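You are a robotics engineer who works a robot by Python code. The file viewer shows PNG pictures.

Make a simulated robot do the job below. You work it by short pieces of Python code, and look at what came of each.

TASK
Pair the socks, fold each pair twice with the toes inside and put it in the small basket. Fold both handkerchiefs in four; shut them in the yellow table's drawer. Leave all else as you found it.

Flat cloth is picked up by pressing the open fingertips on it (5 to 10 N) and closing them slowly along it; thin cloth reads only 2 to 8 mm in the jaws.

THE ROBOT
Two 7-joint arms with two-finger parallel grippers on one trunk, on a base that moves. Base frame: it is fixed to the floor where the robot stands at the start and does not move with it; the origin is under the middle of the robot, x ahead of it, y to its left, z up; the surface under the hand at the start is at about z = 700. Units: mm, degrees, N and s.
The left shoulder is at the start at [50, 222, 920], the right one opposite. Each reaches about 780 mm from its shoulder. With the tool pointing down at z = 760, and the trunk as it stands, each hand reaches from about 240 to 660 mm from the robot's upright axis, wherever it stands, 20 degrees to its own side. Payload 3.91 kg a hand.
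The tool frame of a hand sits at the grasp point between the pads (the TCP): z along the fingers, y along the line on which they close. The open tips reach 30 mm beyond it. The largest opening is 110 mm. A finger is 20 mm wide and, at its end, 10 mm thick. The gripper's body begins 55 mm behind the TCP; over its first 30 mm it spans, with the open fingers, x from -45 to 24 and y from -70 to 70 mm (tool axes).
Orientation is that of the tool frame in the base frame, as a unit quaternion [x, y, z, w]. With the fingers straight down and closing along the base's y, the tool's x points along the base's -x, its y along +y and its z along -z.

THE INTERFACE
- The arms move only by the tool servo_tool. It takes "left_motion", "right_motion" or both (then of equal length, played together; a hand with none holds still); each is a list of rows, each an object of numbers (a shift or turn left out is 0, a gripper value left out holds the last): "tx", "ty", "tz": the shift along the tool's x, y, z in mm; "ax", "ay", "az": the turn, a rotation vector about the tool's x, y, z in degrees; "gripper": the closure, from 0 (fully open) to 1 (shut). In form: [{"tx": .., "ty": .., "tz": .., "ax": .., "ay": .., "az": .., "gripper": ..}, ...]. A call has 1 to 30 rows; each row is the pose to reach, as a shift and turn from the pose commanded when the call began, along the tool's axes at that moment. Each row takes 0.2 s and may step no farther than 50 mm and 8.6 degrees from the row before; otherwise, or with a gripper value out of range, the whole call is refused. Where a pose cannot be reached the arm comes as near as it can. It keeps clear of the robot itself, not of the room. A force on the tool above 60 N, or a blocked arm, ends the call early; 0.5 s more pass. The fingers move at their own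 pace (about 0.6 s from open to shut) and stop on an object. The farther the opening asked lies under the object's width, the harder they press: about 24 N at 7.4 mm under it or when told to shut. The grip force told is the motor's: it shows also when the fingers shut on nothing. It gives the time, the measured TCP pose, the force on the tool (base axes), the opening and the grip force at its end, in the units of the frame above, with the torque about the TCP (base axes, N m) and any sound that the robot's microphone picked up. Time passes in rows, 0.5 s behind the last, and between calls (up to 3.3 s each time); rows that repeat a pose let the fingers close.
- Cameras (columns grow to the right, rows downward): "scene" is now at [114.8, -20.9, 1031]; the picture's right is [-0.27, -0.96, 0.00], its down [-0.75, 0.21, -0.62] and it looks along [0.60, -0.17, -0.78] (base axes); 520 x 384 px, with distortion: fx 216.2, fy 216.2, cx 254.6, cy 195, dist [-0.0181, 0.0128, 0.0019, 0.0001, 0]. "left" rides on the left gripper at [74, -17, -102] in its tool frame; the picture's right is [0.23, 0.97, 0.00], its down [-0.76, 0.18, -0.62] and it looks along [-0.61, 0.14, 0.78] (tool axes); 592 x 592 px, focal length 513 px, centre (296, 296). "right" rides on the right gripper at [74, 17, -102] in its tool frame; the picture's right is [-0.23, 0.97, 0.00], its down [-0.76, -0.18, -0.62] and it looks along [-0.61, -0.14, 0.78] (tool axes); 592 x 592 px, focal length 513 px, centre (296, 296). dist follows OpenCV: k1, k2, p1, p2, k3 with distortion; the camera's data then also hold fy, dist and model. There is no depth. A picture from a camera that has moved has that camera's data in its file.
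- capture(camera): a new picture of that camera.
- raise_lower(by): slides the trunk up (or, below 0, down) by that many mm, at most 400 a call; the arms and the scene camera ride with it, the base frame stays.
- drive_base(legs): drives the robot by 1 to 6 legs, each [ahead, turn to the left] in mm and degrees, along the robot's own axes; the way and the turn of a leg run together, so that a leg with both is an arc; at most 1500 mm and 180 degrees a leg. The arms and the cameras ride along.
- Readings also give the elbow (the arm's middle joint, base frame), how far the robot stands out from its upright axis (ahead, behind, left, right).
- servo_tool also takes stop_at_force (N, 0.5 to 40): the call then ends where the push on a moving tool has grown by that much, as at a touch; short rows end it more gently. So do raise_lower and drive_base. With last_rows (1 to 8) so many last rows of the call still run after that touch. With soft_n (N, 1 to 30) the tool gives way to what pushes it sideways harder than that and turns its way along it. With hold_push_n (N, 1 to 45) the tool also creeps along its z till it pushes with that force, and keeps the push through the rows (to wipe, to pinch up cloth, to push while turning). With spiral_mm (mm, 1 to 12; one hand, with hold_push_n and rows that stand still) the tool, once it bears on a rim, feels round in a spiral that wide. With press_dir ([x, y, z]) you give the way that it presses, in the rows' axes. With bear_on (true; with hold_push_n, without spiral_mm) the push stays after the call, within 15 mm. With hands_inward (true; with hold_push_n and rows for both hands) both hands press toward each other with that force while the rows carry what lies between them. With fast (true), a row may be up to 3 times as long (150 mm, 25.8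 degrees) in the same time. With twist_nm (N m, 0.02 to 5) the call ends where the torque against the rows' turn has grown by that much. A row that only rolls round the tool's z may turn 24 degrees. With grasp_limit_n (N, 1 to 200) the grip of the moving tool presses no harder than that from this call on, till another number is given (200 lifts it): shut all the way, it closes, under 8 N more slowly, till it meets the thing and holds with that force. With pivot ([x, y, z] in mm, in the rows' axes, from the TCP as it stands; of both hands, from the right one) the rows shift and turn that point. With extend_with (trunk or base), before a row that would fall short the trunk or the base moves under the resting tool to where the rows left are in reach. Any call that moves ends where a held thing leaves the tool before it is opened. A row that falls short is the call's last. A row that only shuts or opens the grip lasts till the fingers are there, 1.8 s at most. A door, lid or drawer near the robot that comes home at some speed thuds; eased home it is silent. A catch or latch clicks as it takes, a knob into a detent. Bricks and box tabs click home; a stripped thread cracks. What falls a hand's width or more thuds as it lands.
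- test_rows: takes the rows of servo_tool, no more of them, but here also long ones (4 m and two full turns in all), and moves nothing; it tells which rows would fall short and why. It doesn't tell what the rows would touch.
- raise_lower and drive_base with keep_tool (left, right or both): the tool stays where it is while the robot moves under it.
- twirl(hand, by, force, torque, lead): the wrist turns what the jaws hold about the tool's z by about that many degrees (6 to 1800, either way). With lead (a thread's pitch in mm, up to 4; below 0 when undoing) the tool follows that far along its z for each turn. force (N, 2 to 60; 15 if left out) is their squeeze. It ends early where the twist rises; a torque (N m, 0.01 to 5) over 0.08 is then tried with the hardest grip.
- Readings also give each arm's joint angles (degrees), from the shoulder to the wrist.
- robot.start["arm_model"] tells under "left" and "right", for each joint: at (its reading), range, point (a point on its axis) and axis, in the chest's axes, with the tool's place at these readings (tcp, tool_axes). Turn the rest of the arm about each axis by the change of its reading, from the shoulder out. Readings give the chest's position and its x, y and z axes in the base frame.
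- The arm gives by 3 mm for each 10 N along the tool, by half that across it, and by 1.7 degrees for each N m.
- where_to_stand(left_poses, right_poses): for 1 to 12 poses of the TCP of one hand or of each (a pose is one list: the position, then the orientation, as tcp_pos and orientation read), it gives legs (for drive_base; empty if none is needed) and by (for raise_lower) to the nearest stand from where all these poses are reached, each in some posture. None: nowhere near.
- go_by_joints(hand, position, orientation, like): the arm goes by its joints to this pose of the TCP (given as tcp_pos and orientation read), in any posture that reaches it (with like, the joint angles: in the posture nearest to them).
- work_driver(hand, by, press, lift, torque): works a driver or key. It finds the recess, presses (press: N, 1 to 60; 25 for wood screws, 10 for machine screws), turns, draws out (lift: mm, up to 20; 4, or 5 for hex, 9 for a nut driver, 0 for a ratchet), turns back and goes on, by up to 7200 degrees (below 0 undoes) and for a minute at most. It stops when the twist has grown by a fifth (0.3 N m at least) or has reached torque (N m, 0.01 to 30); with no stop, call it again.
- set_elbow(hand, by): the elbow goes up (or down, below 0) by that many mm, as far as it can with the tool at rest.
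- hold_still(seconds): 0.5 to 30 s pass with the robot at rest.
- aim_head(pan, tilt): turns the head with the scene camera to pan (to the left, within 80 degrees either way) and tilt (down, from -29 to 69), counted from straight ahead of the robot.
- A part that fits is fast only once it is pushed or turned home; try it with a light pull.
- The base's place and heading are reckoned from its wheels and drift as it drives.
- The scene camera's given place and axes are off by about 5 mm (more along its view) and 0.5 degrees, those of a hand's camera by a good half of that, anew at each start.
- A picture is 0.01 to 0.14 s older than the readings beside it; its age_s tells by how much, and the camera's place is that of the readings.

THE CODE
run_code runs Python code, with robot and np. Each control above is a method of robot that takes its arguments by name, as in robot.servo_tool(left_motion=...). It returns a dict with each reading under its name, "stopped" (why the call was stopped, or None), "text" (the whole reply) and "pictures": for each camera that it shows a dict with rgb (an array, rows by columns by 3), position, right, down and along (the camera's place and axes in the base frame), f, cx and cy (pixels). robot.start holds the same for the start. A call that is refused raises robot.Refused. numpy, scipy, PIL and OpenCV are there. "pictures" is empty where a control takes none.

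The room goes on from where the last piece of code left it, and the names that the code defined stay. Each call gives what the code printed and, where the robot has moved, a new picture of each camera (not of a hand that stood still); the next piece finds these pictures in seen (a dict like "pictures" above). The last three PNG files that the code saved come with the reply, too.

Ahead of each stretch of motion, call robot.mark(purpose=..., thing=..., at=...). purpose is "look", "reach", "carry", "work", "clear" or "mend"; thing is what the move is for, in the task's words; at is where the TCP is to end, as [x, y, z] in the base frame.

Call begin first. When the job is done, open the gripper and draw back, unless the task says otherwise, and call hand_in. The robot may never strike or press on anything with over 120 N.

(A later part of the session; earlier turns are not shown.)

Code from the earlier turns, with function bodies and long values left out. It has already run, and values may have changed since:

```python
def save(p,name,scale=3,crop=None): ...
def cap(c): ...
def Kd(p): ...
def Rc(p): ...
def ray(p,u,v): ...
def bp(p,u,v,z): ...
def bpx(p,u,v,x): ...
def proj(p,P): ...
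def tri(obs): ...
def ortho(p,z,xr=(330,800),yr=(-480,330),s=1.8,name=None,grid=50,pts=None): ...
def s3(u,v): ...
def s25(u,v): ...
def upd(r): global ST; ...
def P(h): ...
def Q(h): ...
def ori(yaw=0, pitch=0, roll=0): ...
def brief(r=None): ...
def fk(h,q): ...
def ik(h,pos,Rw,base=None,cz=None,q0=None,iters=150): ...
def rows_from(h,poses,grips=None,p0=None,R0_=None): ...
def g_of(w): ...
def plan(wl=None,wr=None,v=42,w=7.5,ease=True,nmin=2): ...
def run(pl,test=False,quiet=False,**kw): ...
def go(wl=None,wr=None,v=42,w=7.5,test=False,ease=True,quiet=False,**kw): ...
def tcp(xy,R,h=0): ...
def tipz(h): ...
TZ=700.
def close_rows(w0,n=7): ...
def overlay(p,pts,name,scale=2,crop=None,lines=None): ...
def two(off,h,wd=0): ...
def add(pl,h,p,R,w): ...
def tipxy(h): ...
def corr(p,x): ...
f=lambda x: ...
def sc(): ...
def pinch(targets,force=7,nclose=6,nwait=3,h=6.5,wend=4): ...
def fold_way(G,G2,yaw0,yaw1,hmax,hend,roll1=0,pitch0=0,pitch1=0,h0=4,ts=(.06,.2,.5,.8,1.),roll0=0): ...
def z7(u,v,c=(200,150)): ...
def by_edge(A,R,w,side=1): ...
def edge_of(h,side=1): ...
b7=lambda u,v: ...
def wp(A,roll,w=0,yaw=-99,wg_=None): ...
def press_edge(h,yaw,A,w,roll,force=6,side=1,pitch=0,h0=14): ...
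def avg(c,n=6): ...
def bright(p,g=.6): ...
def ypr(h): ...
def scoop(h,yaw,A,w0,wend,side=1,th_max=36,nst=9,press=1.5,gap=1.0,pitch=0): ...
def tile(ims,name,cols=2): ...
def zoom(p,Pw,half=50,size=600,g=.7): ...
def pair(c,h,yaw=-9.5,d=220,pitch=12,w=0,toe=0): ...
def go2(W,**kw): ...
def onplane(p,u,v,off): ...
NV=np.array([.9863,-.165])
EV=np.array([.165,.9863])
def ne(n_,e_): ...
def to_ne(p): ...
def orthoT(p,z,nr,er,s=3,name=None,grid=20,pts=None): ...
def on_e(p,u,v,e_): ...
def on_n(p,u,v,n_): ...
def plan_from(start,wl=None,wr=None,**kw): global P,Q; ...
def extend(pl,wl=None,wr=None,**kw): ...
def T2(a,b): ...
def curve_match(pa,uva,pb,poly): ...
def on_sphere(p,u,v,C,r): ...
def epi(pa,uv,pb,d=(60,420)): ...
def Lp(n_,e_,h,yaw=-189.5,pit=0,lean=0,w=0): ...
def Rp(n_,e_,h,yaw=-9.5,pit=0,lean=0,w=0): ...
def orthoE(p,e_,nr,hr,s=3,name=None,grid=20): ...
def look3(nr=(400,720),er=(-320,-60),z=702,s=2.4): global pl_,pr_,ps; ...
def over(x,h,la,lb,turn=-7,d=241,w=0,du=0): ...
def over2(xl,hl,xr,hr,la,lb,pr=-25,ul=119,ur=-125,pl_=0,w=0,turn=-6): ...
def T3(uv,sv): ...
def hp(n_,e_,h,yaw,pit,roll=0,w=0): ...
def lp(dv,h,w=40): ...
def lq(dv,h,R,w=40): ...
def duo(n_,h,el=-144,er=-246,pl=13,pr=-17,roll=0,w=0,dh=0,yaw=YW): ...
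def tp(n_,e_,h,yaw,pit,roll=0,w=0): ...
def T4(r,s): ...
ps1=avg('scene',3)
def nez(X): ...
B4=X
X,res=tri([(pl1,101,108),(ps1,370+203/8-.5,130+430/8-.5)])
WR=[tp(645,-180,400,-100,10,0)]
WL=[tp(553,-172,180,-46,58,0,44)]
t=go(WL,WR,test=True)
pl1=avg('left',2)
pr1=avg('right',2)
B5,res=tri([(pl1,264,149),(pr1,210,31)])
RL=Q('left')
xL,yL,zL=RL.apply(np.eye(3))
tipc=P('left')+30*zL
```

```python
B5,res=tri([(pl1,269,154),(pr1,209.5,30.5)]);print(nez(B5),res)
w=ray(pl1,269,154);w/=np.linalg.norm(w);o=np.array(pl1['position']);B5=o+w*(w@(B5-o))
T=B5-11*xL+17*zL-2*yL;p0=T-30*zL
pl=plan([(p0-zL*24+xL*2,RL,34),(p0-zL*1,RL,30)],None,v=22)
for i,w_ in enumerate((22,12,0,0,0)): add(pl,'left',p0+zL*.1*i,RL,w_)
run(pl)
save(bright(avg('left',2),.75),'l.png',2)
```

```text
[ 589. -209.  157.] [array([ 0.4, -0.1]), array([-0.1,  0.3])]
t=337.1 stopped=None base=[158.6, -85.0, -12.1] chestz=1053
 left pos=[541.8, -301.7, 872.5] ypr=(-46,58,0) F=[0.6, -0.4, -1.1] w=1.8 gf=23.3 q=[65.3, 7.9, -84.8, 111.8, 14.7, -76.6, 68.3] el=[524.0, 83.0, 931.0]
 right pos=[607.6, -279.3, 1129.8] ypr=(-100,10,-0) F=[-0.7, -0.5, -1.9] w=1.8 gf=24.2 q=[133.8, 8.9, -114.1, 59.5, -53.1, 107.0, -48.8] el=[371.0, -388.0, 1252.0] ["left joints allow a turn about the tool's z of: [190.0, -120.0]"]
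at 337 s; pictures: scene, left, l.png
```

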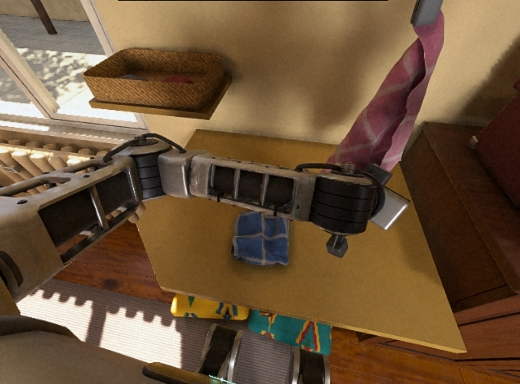

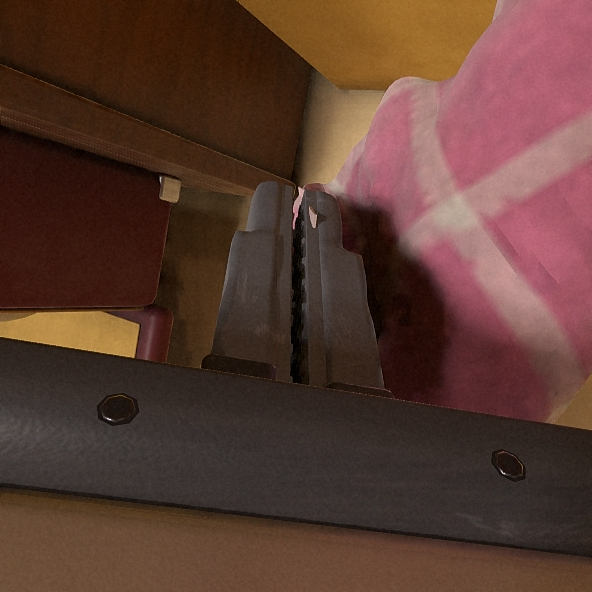

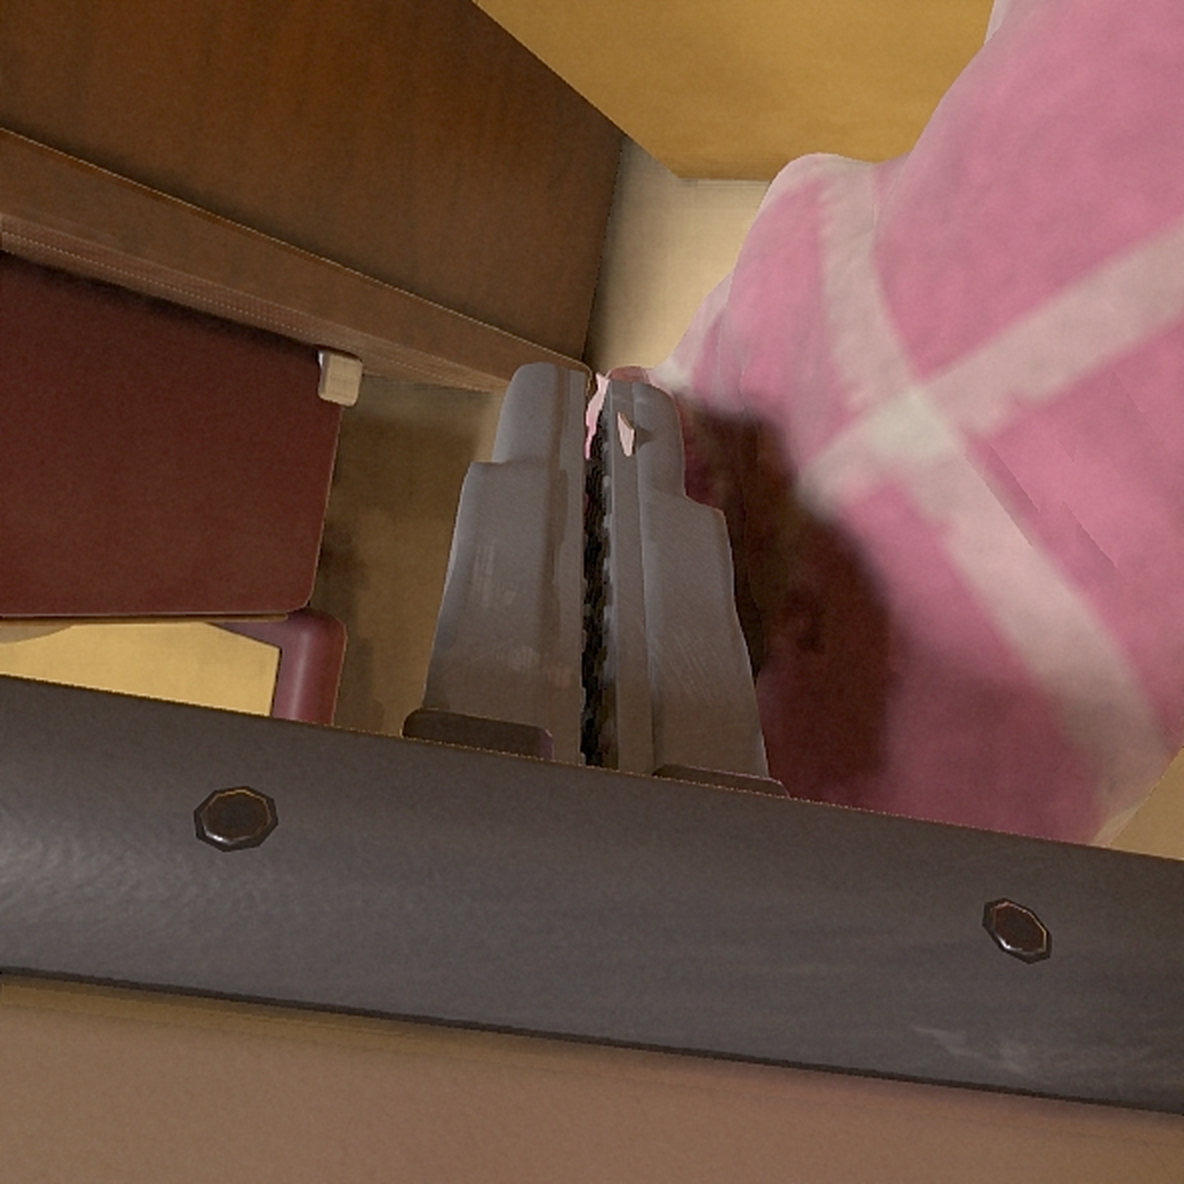

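```python
WL=[tp(580,-140,205,-70,44,0),tp(628,-88,252,-115,22,6),tp(672,-110,282,-158,-4,12),tp(668,-170,290,-189.5,-18,14)]
WR=[tp(640,-200,396,-100,8),tp(585,-215,380,-100,4),tp(508,-200,336,-102,0),tp(432,-170,290,-104,0)]
t=go(WL,WR,test=True)
qL=qR=None
for a,b in zip(WL,WR):
    x=ik('left',a[0],a[1],q0=qL);y=ik('right',b[0],b[1],q0=qR);qL=x[0];qR=y[0];print(x,y)
if 'every row' in t['text']:
    robot.mark(purpose='work',thing='pink handkerchief, spread by two corners',at=[float(a) for a in WL[-1][0]])
    go(WL,WR,v=34,w=8)
    for i in range(8): cap('scene')
    ps=avg('scene',2);pl_=avg('left',1);pr_=avg('right',1)
    save(bright(ps,.8),'s.png',4,(260,60,520,310));save(bright(pl_,.8),'l.png',1.6)
```

```text
23 rows: every row is in reach
(array([ 79.,  29., -76., 121.,  61., -65.,  36.]), 0.0, 0.0, array([ 541.,  189., 1005.])) (array([ 135.,   14., -114.,   65.,  -53.,  105.,  -49.]), 0.0, 0.0, array([ 359., -413., 1253.]))
(array([ 93.,  23., -75.,  90., 101., -85., -34.]), 0.0, 0.0, array([ 549.,  162., 1074.])) (array([ 139.,   27., -113.,   86.,  -50.,   99.,  -40.]), 0.0, 0.0, array([ 317., -466., 1255.]))
(array([102.,   9., -80.,  74.,  92., -94., -80.]), 0.0, 0.0, array([ 543.,   86., 1119.])) (array([ 143.,   36., -112.,  110.,  -47.,   89.,  -25.]), 0.0, 0.0, array([ 282., -502., 1250.]))
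(array([ 103.,    4.,  -80.,   76.,   86.,  -86., -106.]), 0.1, 0.0, array([ 538.,   63., 1122.])) (array([ 146.,   35., -110.,  128.,  -45.,   77.,   -9.]), 0.0, 0.0, array([ 275., -495., 1260.]))
t=342.0 stopped=None base=[158.6, -85.0, -12.1] chestz=1053
 left pos=[622.4, -269.0, 1018.3] ypr=(171,-18,14) F=[0.6, 1.4, -1.8] w=1.8 gf=23.8 q=[101.4, 4.4, -77.9, 77.1, 84.5, -87.0, -106.1] el=[540.0, 62.0, 1116.0]
 right pos=[397.9, -238.1, 1019.6] ypr=(-104,-0,-0) F=[2.4, -0.6, -2.3] w=1.8 gf=23.4 q=[146.5, 34.0, -111.0, 127.8, -44.6, 76.3, -8.8] el=[274.0, -494.0, 1264.0] ["left joints allow a turn about the tool's z of: [60.0, -280.0]", "right joints allow a turn about the tool's z of: [200.0, -190.0]"]
at 343 s; pictures: scene, right, left, s.png, l.png
```

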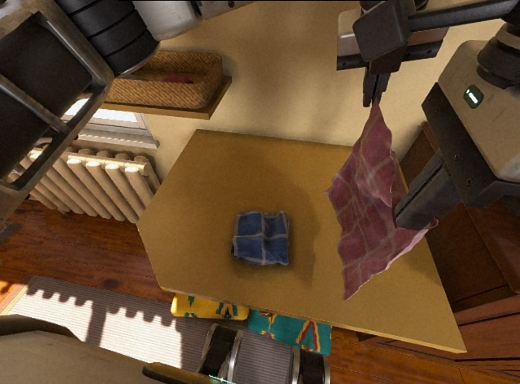

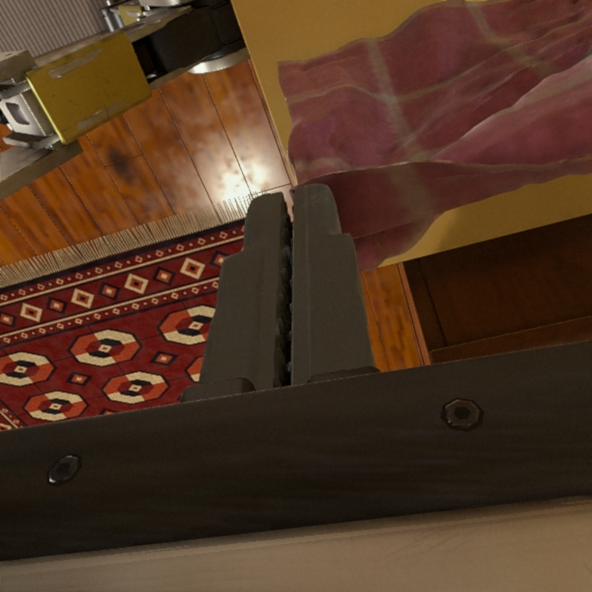

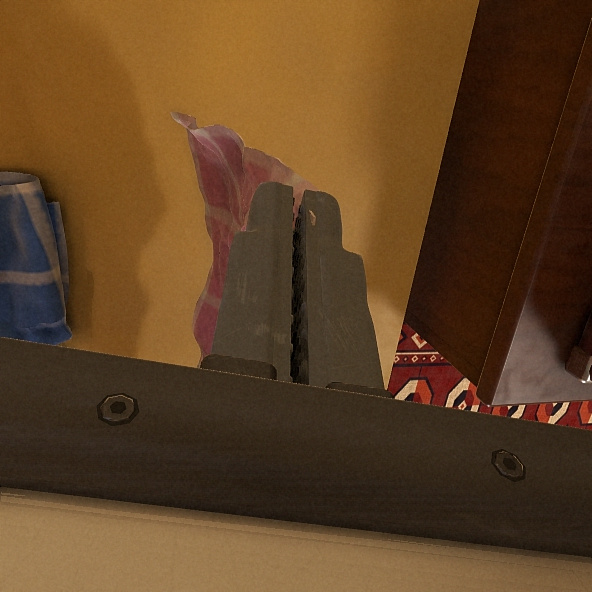

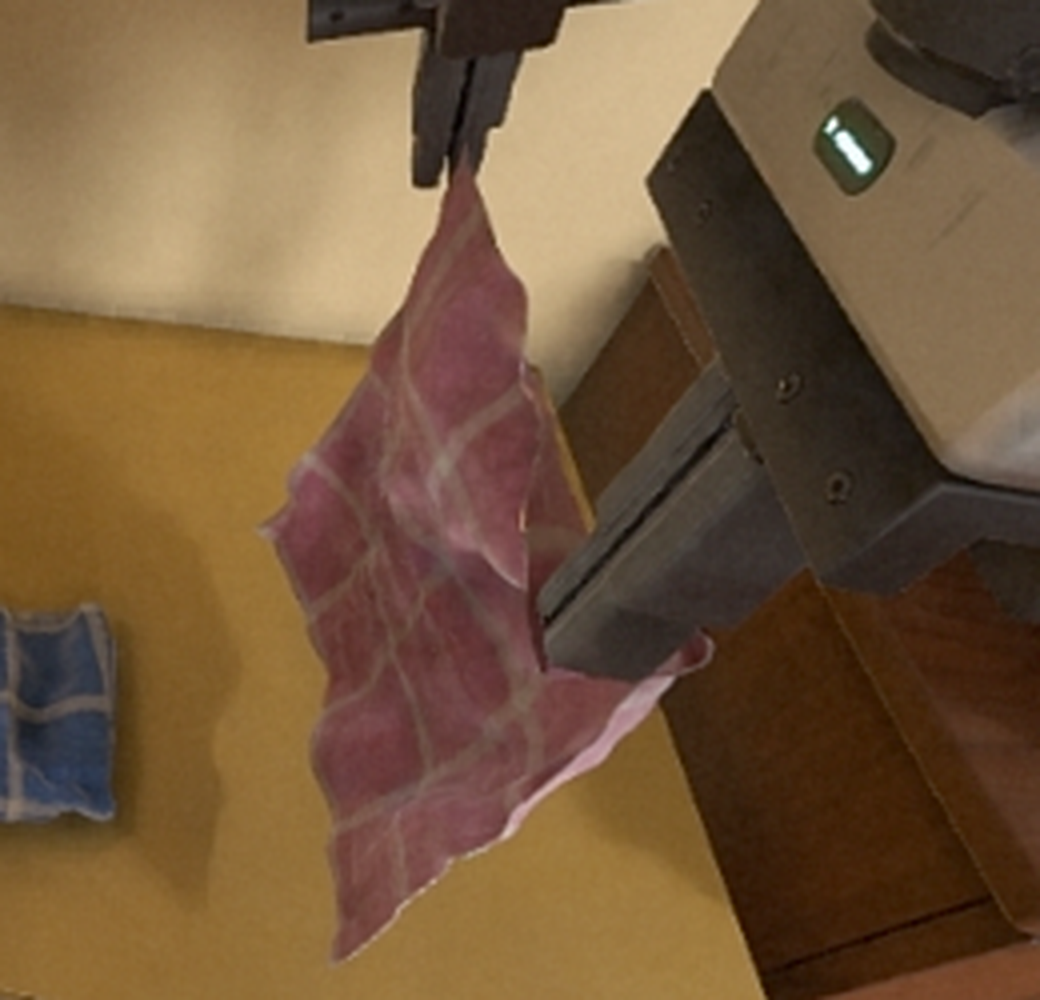

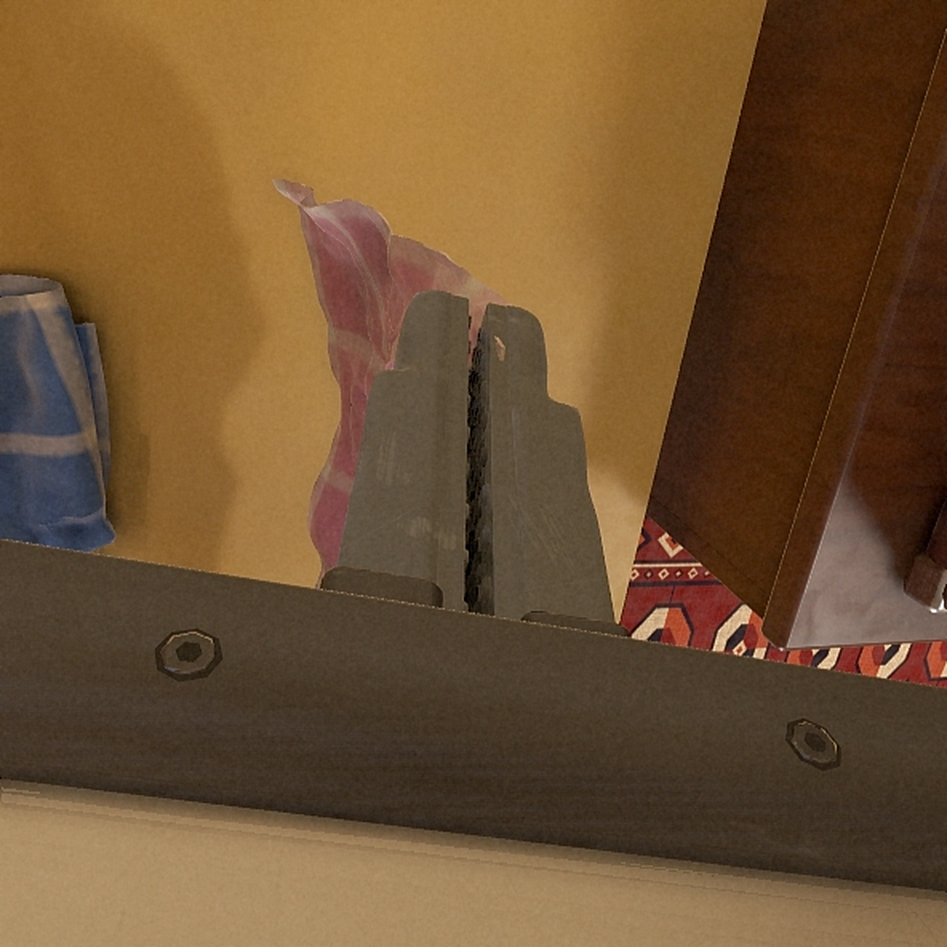

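```python
ps=avg('scene',3);pl_=avg('left',2);pr_=avg('right',2)
save(bright(ps,.8),'s.png',5,(310,85,460,310));save(bright(pr_,.8),'r.png',2);save(bright(pl_,.8),'l.png',3,(150,90,380,380))
X,res=tri([(pr_,278,62),(ps,343.5,301)]);print(nez(X),res)
X,res=tri([(pl_,171,112),(ps,324,192)]);print(nez(X),res)
```

```text
[ 417. -181.   60.] [array([0.1, 2. ]), array([-0.7, -0.3])]
[ 679. -154.   42.] [array([1.8, 0.6]), array([-0.5, -0.1])]
at 343 s; pictures: s.png, r.png, l.png
```

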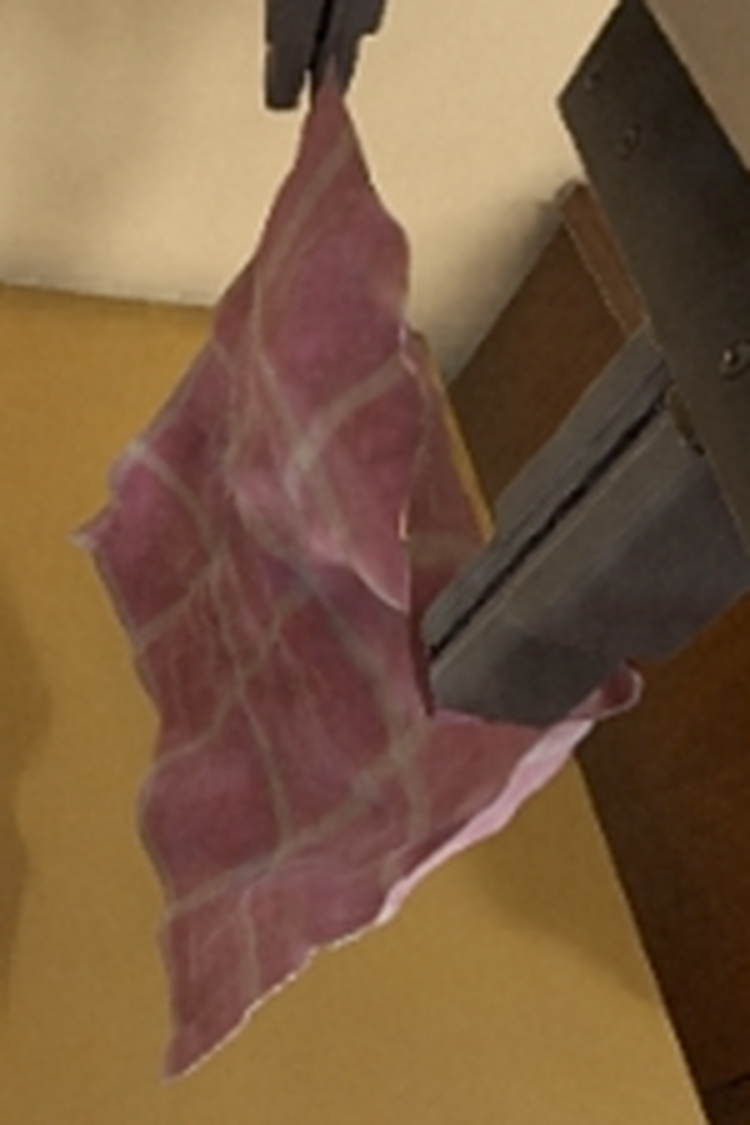

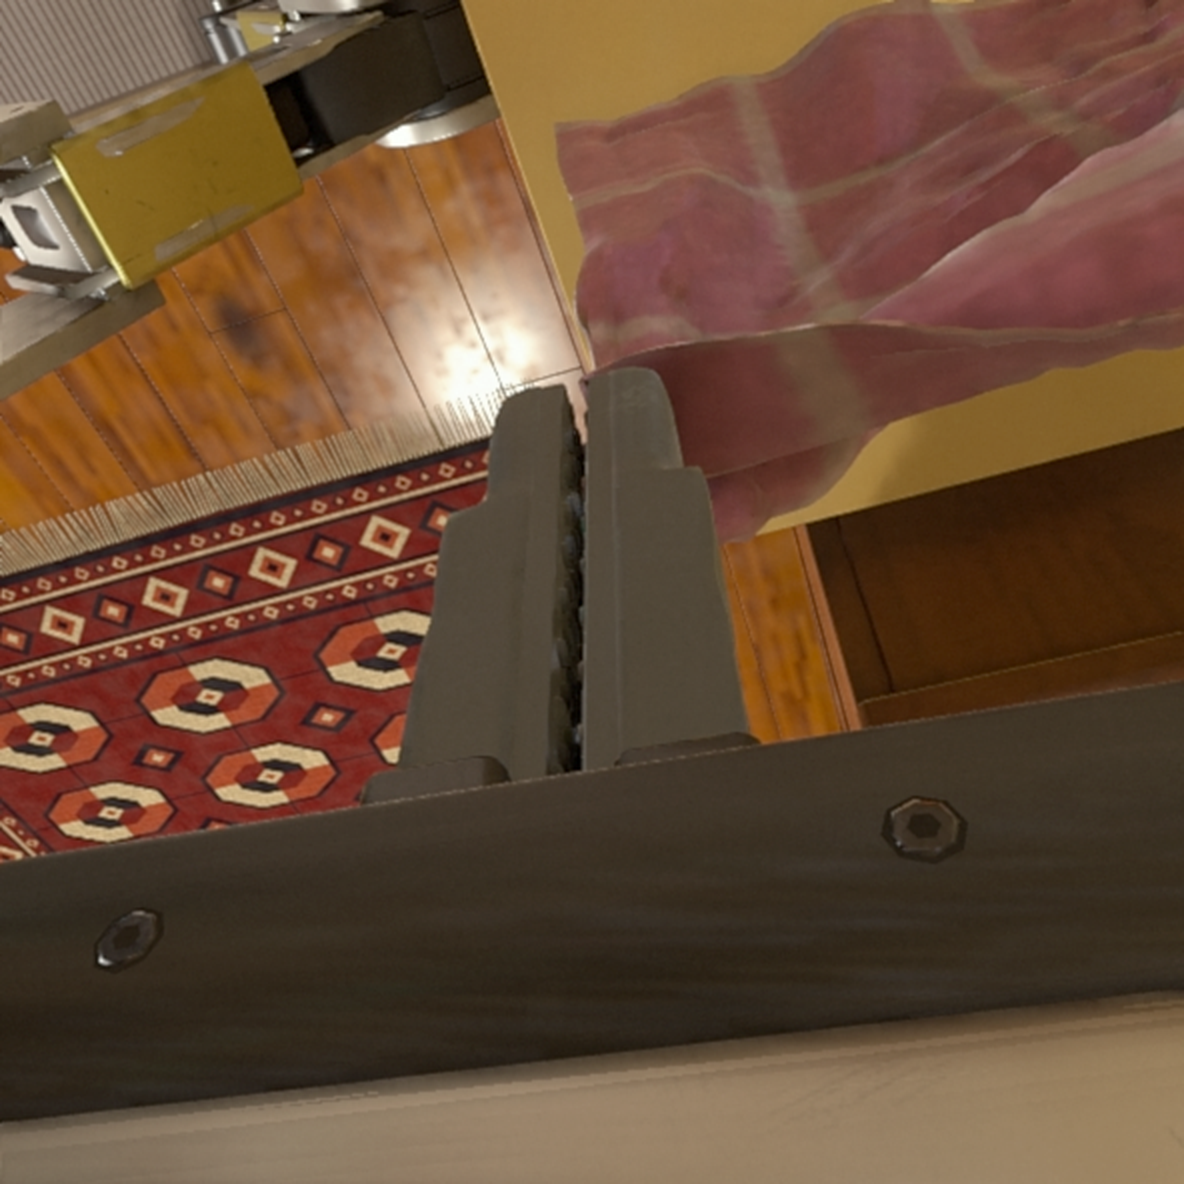

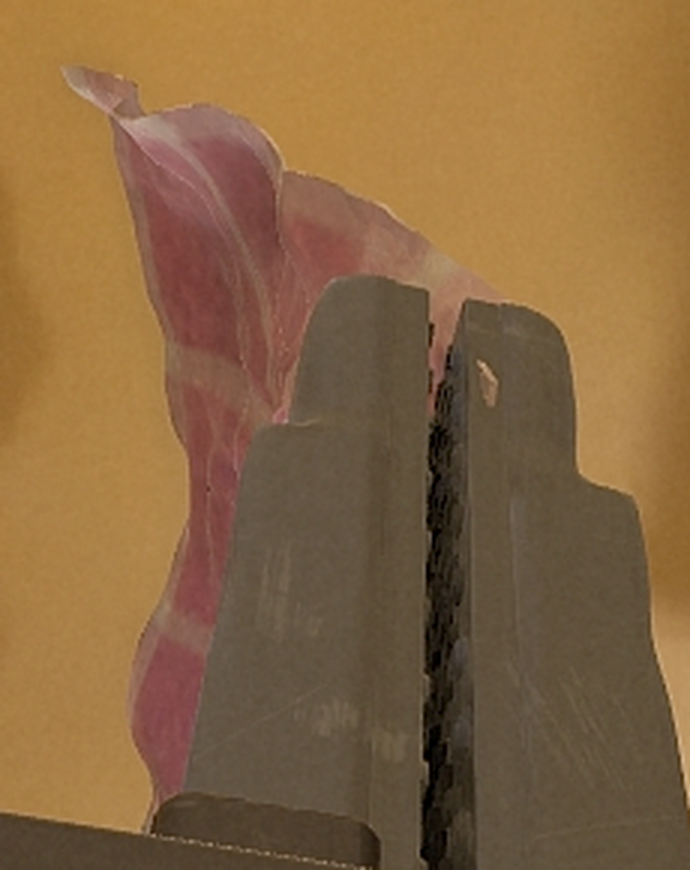

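```python
path=[(-155,286,13,0),(-130,279,12,0),(-108,268,11,0),(-120,247,12,2),(-156,224,14,5),(-194,200,17,8),(-228,170,20,11),(-258,136,23,14),(-276,108,25,16),(-282,98,26,16)]
pl={'left':([],[]),'right':([],[])}
for i,(e_,h_,la,pb) in enumerate(path):
    s=min(1,(i+1)/4)
    add(pl,'left',*tp(668+8*s,e_,h_+13*s,-189.5,-20,la));add(pl,'right',*tp(432-3*s,e_,h_-2*s,-104,pb,-pb*.4))
t=run(pl,test=True)
for h in pl: print(ik(h,*pl[h][0][-1]))
if 'every row' in t['text']:
    robot.mark(purpose='work',thing='pink handkerchief, first fold: lay the lower half',at=[float(a) for a in pl['left'][0][-1][0]])
    run(pl)
    look3();save(bright(ps,.8),'s.png',5,(260,135,480,335))
```

```text
10 rows: every row is in reach
(array([  81.,   -8.,  -88.,   65.,   68.,  -59., -106.]), 0.0, 0.0, array([5.230e+02, 1.000e+00, 1.007e+03]))
(array([ 126.,   32., -141.,  135.,  -79.,   65.,   -3.]), 0.0, 0.0, array([ 342., -503., 1194.]))
t=345.6 stopped=None base=[158.6, -85.0, -12.1] chestz=1053
 left pos=[613.8, -374.7, 835.6] ypr=(170,-20,26) F=[0.9, 0.0, -0.3] w=1.8 gf=23.6 q=[80.7, -7.4, -88.5, 65.5, 67.7, -58.5, -105.7] el=[524.0, 2.0, 1006.0]
 right pos=[381.5, -342.1, 824.9] ypr=(-104,16,-6) F=[0.4, 0.9, -0.5] w=1.8 gf=23.3 q=[118.4, 38.7, -131.7, 135.7, -83.3, 74.7, -1.1] el=[339.0, -532.0, 1156.0] ["left joints allow a turn about the tool's z of: [70.0, -280.0]", "right joints allow a turn about the tool's z of: [170.0, -170.0]"]
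at 346 s; pictures: scene, right, left, o.png, s.png
```

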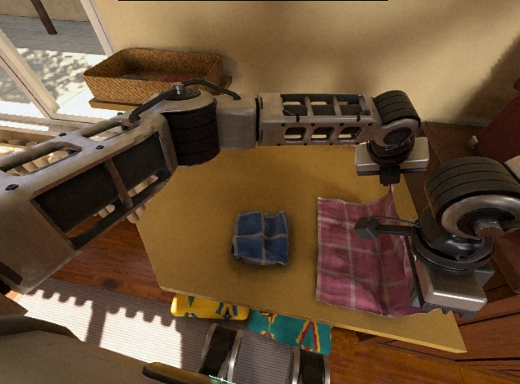

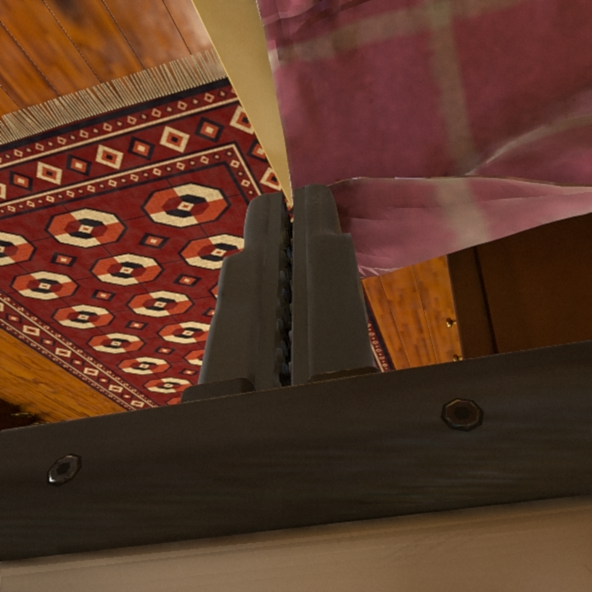

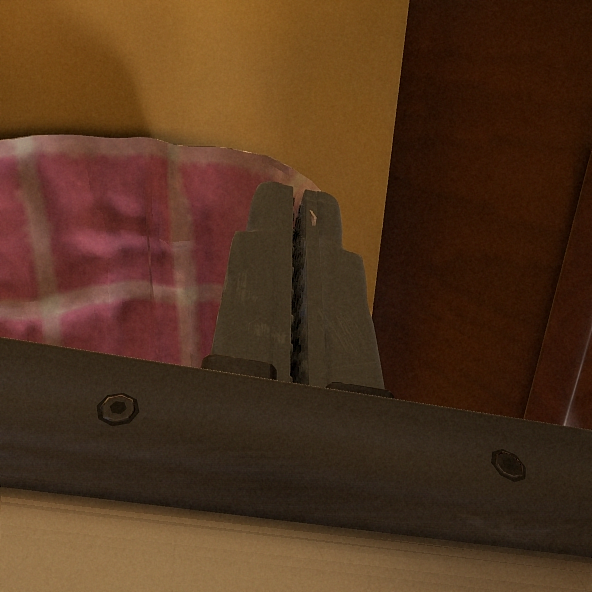

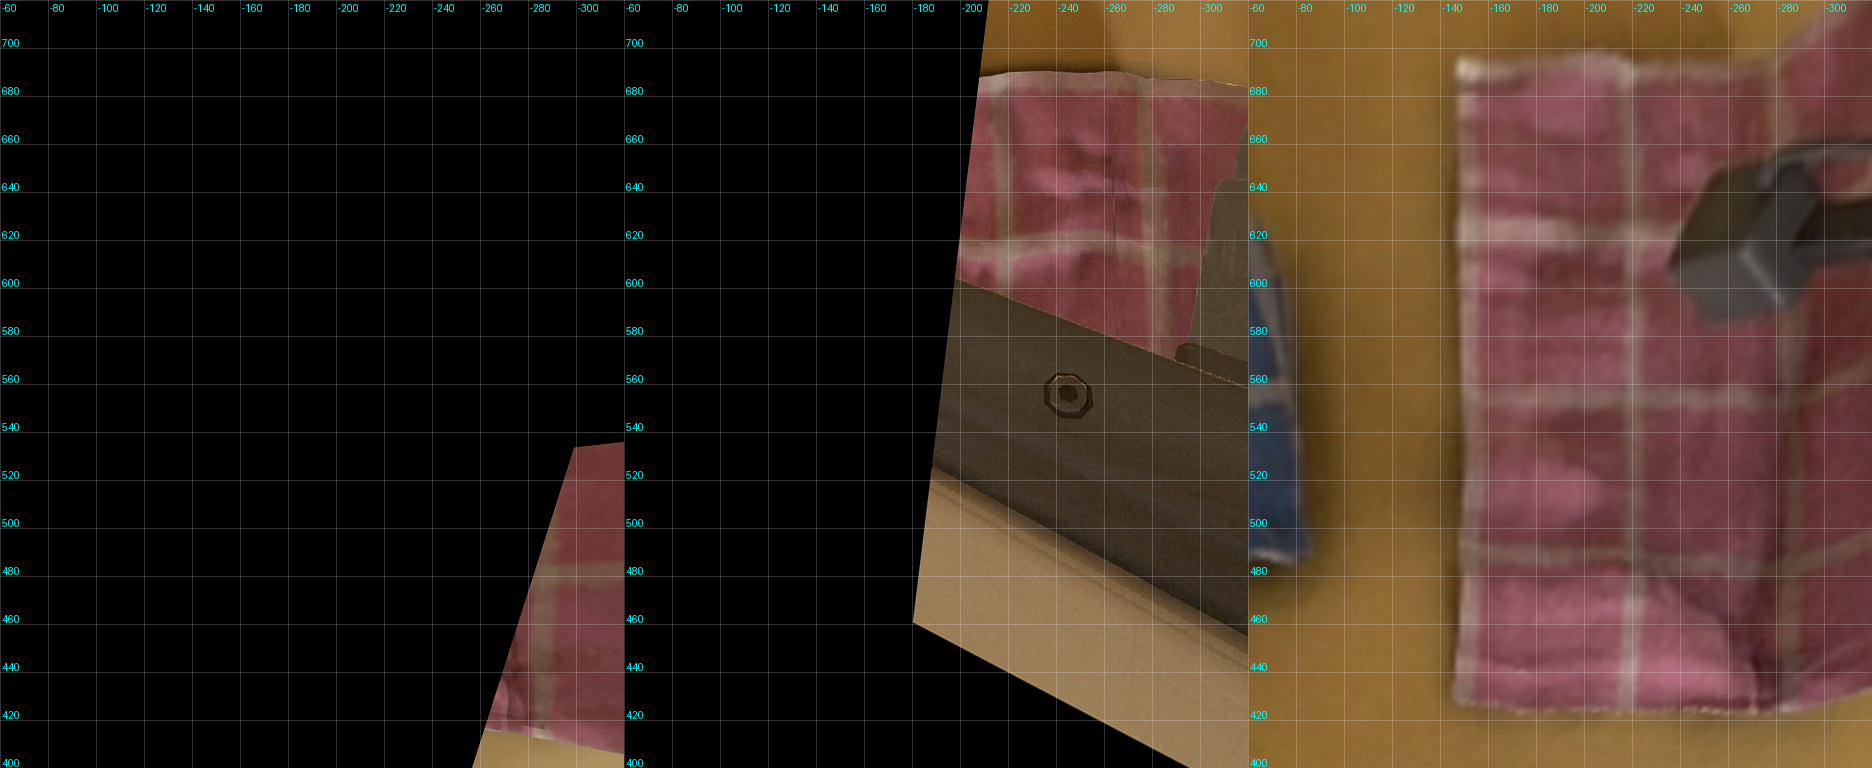

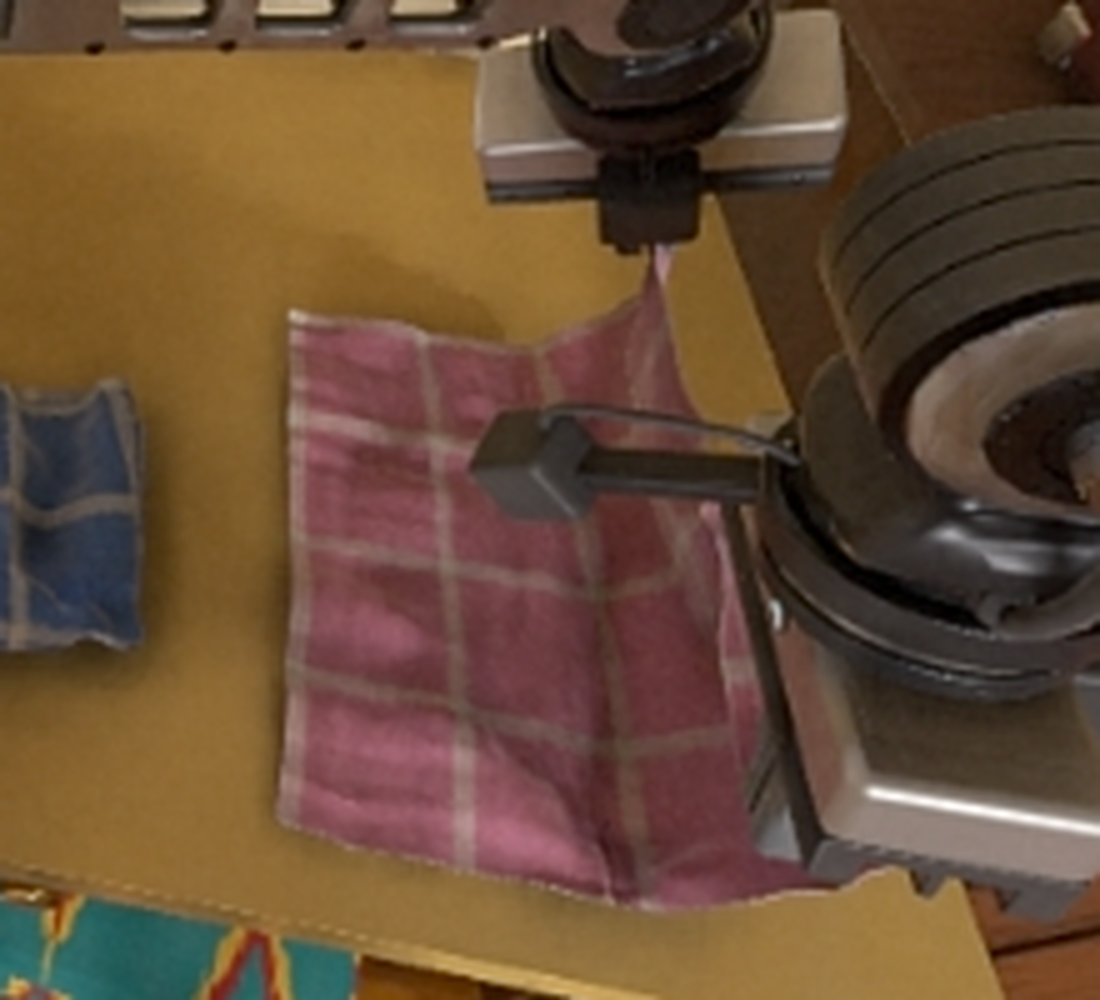

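```python
EF=-283
def ov(xl,hl,xr,hr,la,pb,rb,nl=680,nr=433): return tp(nl,EF+xl,hl,-189.5,-22,la),tp(nr,EF+xr,hr,-106,pb,rb)
Wo=[ov(14,104,18,102,27,17,-4,677,430),ov(42,93,48,96,28,18,0,679,432),ov(70,72,79,76,30,19,5,681,434),ov(95,43,103,45,32,20,10,682,435),ov(108,17,116,16,33,20,13,683,436)]
t=go2(Wo,test=True)
if 'every row' in t['text']:
    robot.mark(purpose='work',thing='pink handkerchief, first fold',at=[float(a) for a in Wo[-1][1][0]])
    go2(Wo,v=20)
    look3(z=705)
```

```text
6 rows: every row is in reach
t=348.0 stopped=None base=[158.6, -85.0, -12.1] chestz=1053
 left pos=[638.0, -267.8, 740.4] ypr=(171,-22,33) F=[-0.9, -1.1, -0.3] w=1.8 gf=23.7 q=[69.8, 15.0, -93.6, 81.7, 60.4, -41.0, -108.7] el=[534.0, 119.0, 951.0]
 right pos=[399.0, -225.3, 743.8] ypr=(-106,20,13) F=[-1.9, 1.1, 0.0] w=1.8 gf=24.4 q=[99.8, 1.8, -128.1, 126.1, -103.1, 77.4, 36.8] el=[452.0, -371.0, 1092.0] ["left joints allow a turn about the tool's z of: [140.0, -290.0]", "right joints allow a turn about the tool's z of: [140.0, -210.0]"]
at 348 s; pictures: scene, right, left, o.png
```

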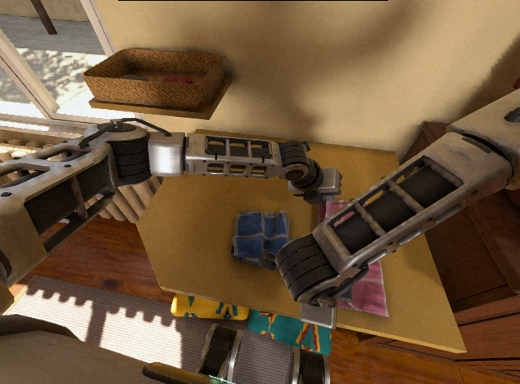

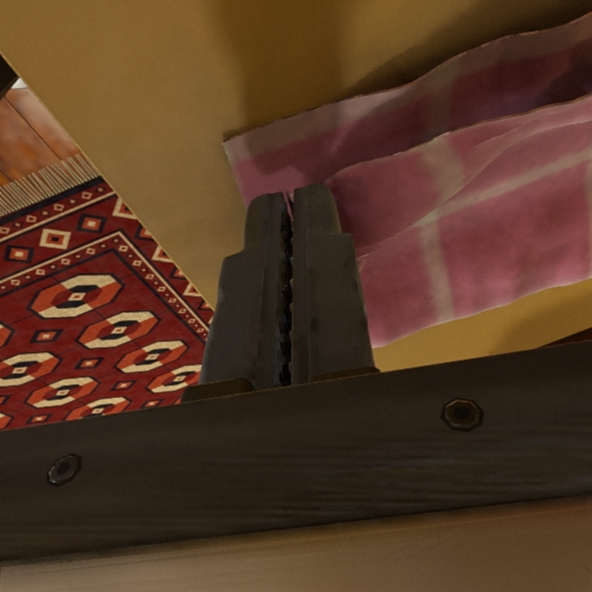

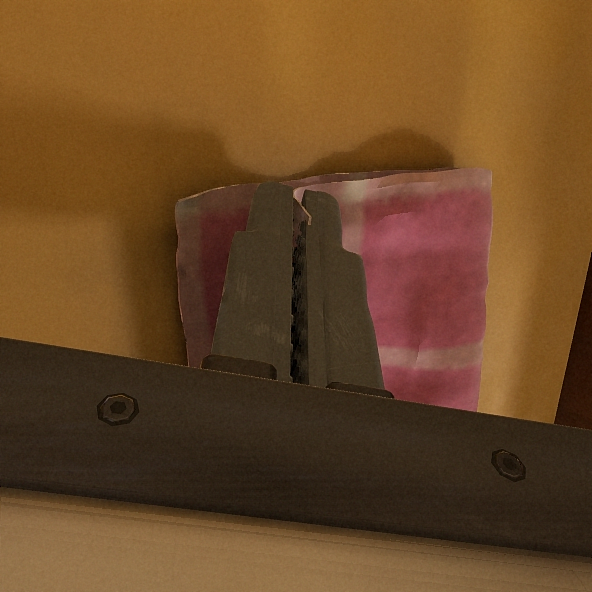

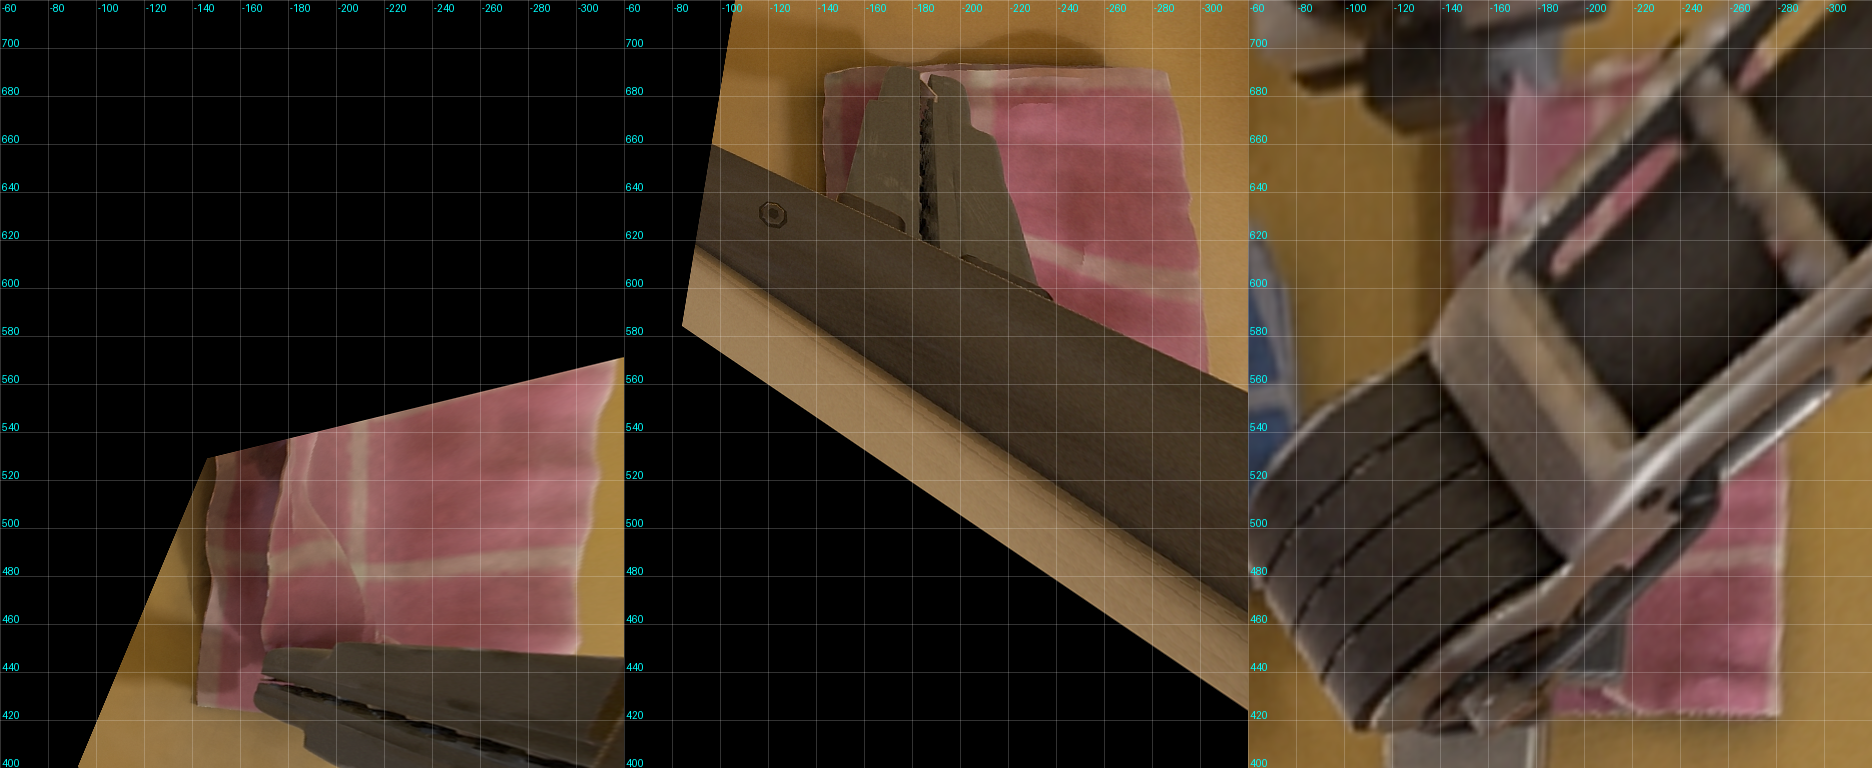

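```python
Wo=[ov(66,56,72,58,31,19,6,681,434),ov(20,66,24,68,29,18,0,680,433),ov(58,50,64,52,31,19,5,681,434),ov(92,28,100,28,33,20,10,682,435),ov(108,14,116,11,34,20,13,683,436)]
robot.mark(purpose='work',thing='pink handkerchief, first fold: match the edges',at=[float(a) for a in Wo[-1][1][0]])
go2(Wo,v=22)
look3(z=705)
```

```text
t=351.0 stopped=None base=[158.6, -85.0, -12.1] chestz=1052
 left pos=[637.9, -267.1, 737.4] ypr=(170,-22,34) F=[-0.6, 1.1, 0.2] w=1.8 gf=23.6 q=[69.1, 15.5, -93.1, 81.5, 61.5, -39.9, -110.9] el=[533.0, 121.0, 947.0]
 right pos=[398.7, -224.3, 738.7] ypr=(-106,20,13) F=[-0.7, -0.5, -1.7] w=1.8 gf=24.6 q=[97.1, 2.8, -127.0, 125.7, -104.9, 80.1, 36.1] el=[452.0, -376.0, 1077.0] ["left joints allow a turn about the tool's z of: [160.0, -290.0]", "right joints allow a turn about the tool's z of: [150.0, -210.0]"]
at 352 s; pictures: scene, right, o.png
```

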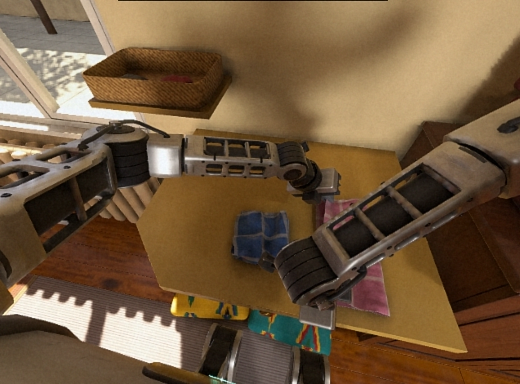

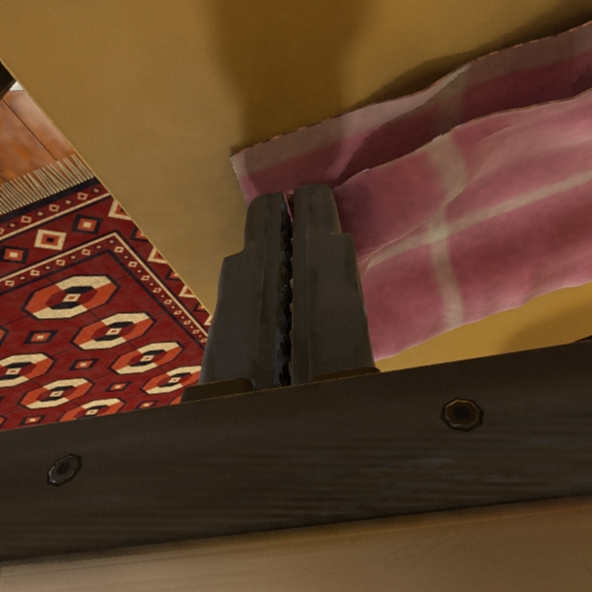

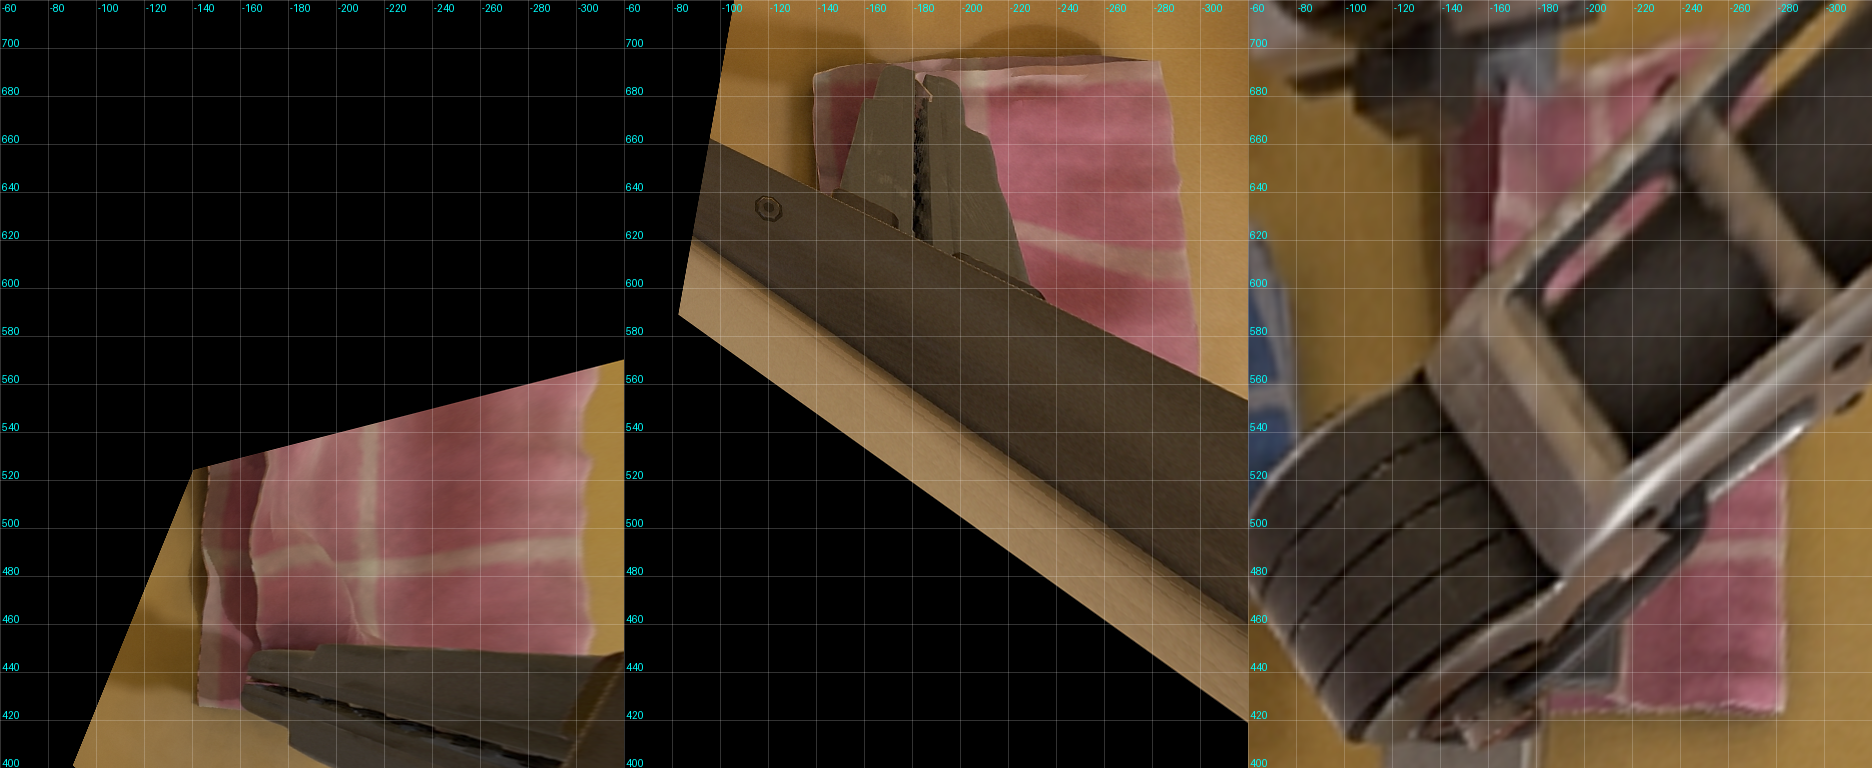

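```python
pl={'left':([],[]),'right':([],[])}
N3=np.r_[NV,0];E3=np.r_[EV,0]
R=Q('left');y=R.apply([0,1,0]);p0=P('left')-4*E3
add(pl,'left',p0+y*5,R,12);add(pl,'left',p0+y*8+N3*2,R,18);add(pl,'left',p0+y*8+N3*16+[0,0,2],R,18);add(pl,'left',p0+y*8+N3*30+[0,0,8],R,20);add(pl,'left',p0+y*8+N3*34+[0,0,24],R,22)
for n_,h_,rb,w_ in ((431,11,9,12),(426,10,5,20),(412,9,2,20),(399,10,0,20),(396,24,0,22)): add(pl,'right',*tp(n_,-170,h_,-105,18,rb,w_))
YP=-99.5
WL=[tp(700,-165,62,-170,-8,20,28),hp(640,-155,62,-132,8,8,36),hp(560,-152,22,YP,13,0,42)]
WR=[tp(420,-195,62,-103,4,0,28),hp(490,-250,60,-100,-14,0,34),hp(558,-262,22,YP,-17,0,34)]
extend(pl,WL,WR,v=34,w=8)
t=run(pl,test=True)
if 'every row' in t['text']:
    robot.mark(purpose='reach',thing='pink handkerchief, let go and go to the middle line',at=[float(a) for a in WL[-1][0]])
    run(pl)
    look3((400,720),(-320,-100),z=704,s=2.8);save(bright(pl_,.7),'l.png',2)
```

```text
20 rows: every row is in reach
t=357.6 stopped=None base=[158.6, -85.0, -12.1] chestz=1054
 left pos=[528.1, -236.4, 753.4] ypr=(-99,13,0) F=[1.4, 1.2, 0.3] w=41.8 gf=0.1 q=[70.3, 10.4, -88.8, 91.8, 71.9, -75.1, -6.1] el=[534.0, 95.0, 954.0]
 right pos=[505.4, -360.0, 752.1] ypr=(-100,-17,-0) F=[0.5, 0.8, 0.9] w=33.8 gf=0.0 q=[94.9, 54.3, -120.1, 109.6, -83.1, 51.5, -43.6] el=[297.0, -581.0, 1060.0] ["left joints allow a turn about the tool's z of: [170.0, -210.0]", "right joints allow a turn about the tool's z of: [220.0, -130.0]"]
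at 358 s; pictures: scene, right, left, o.png, l.png
```

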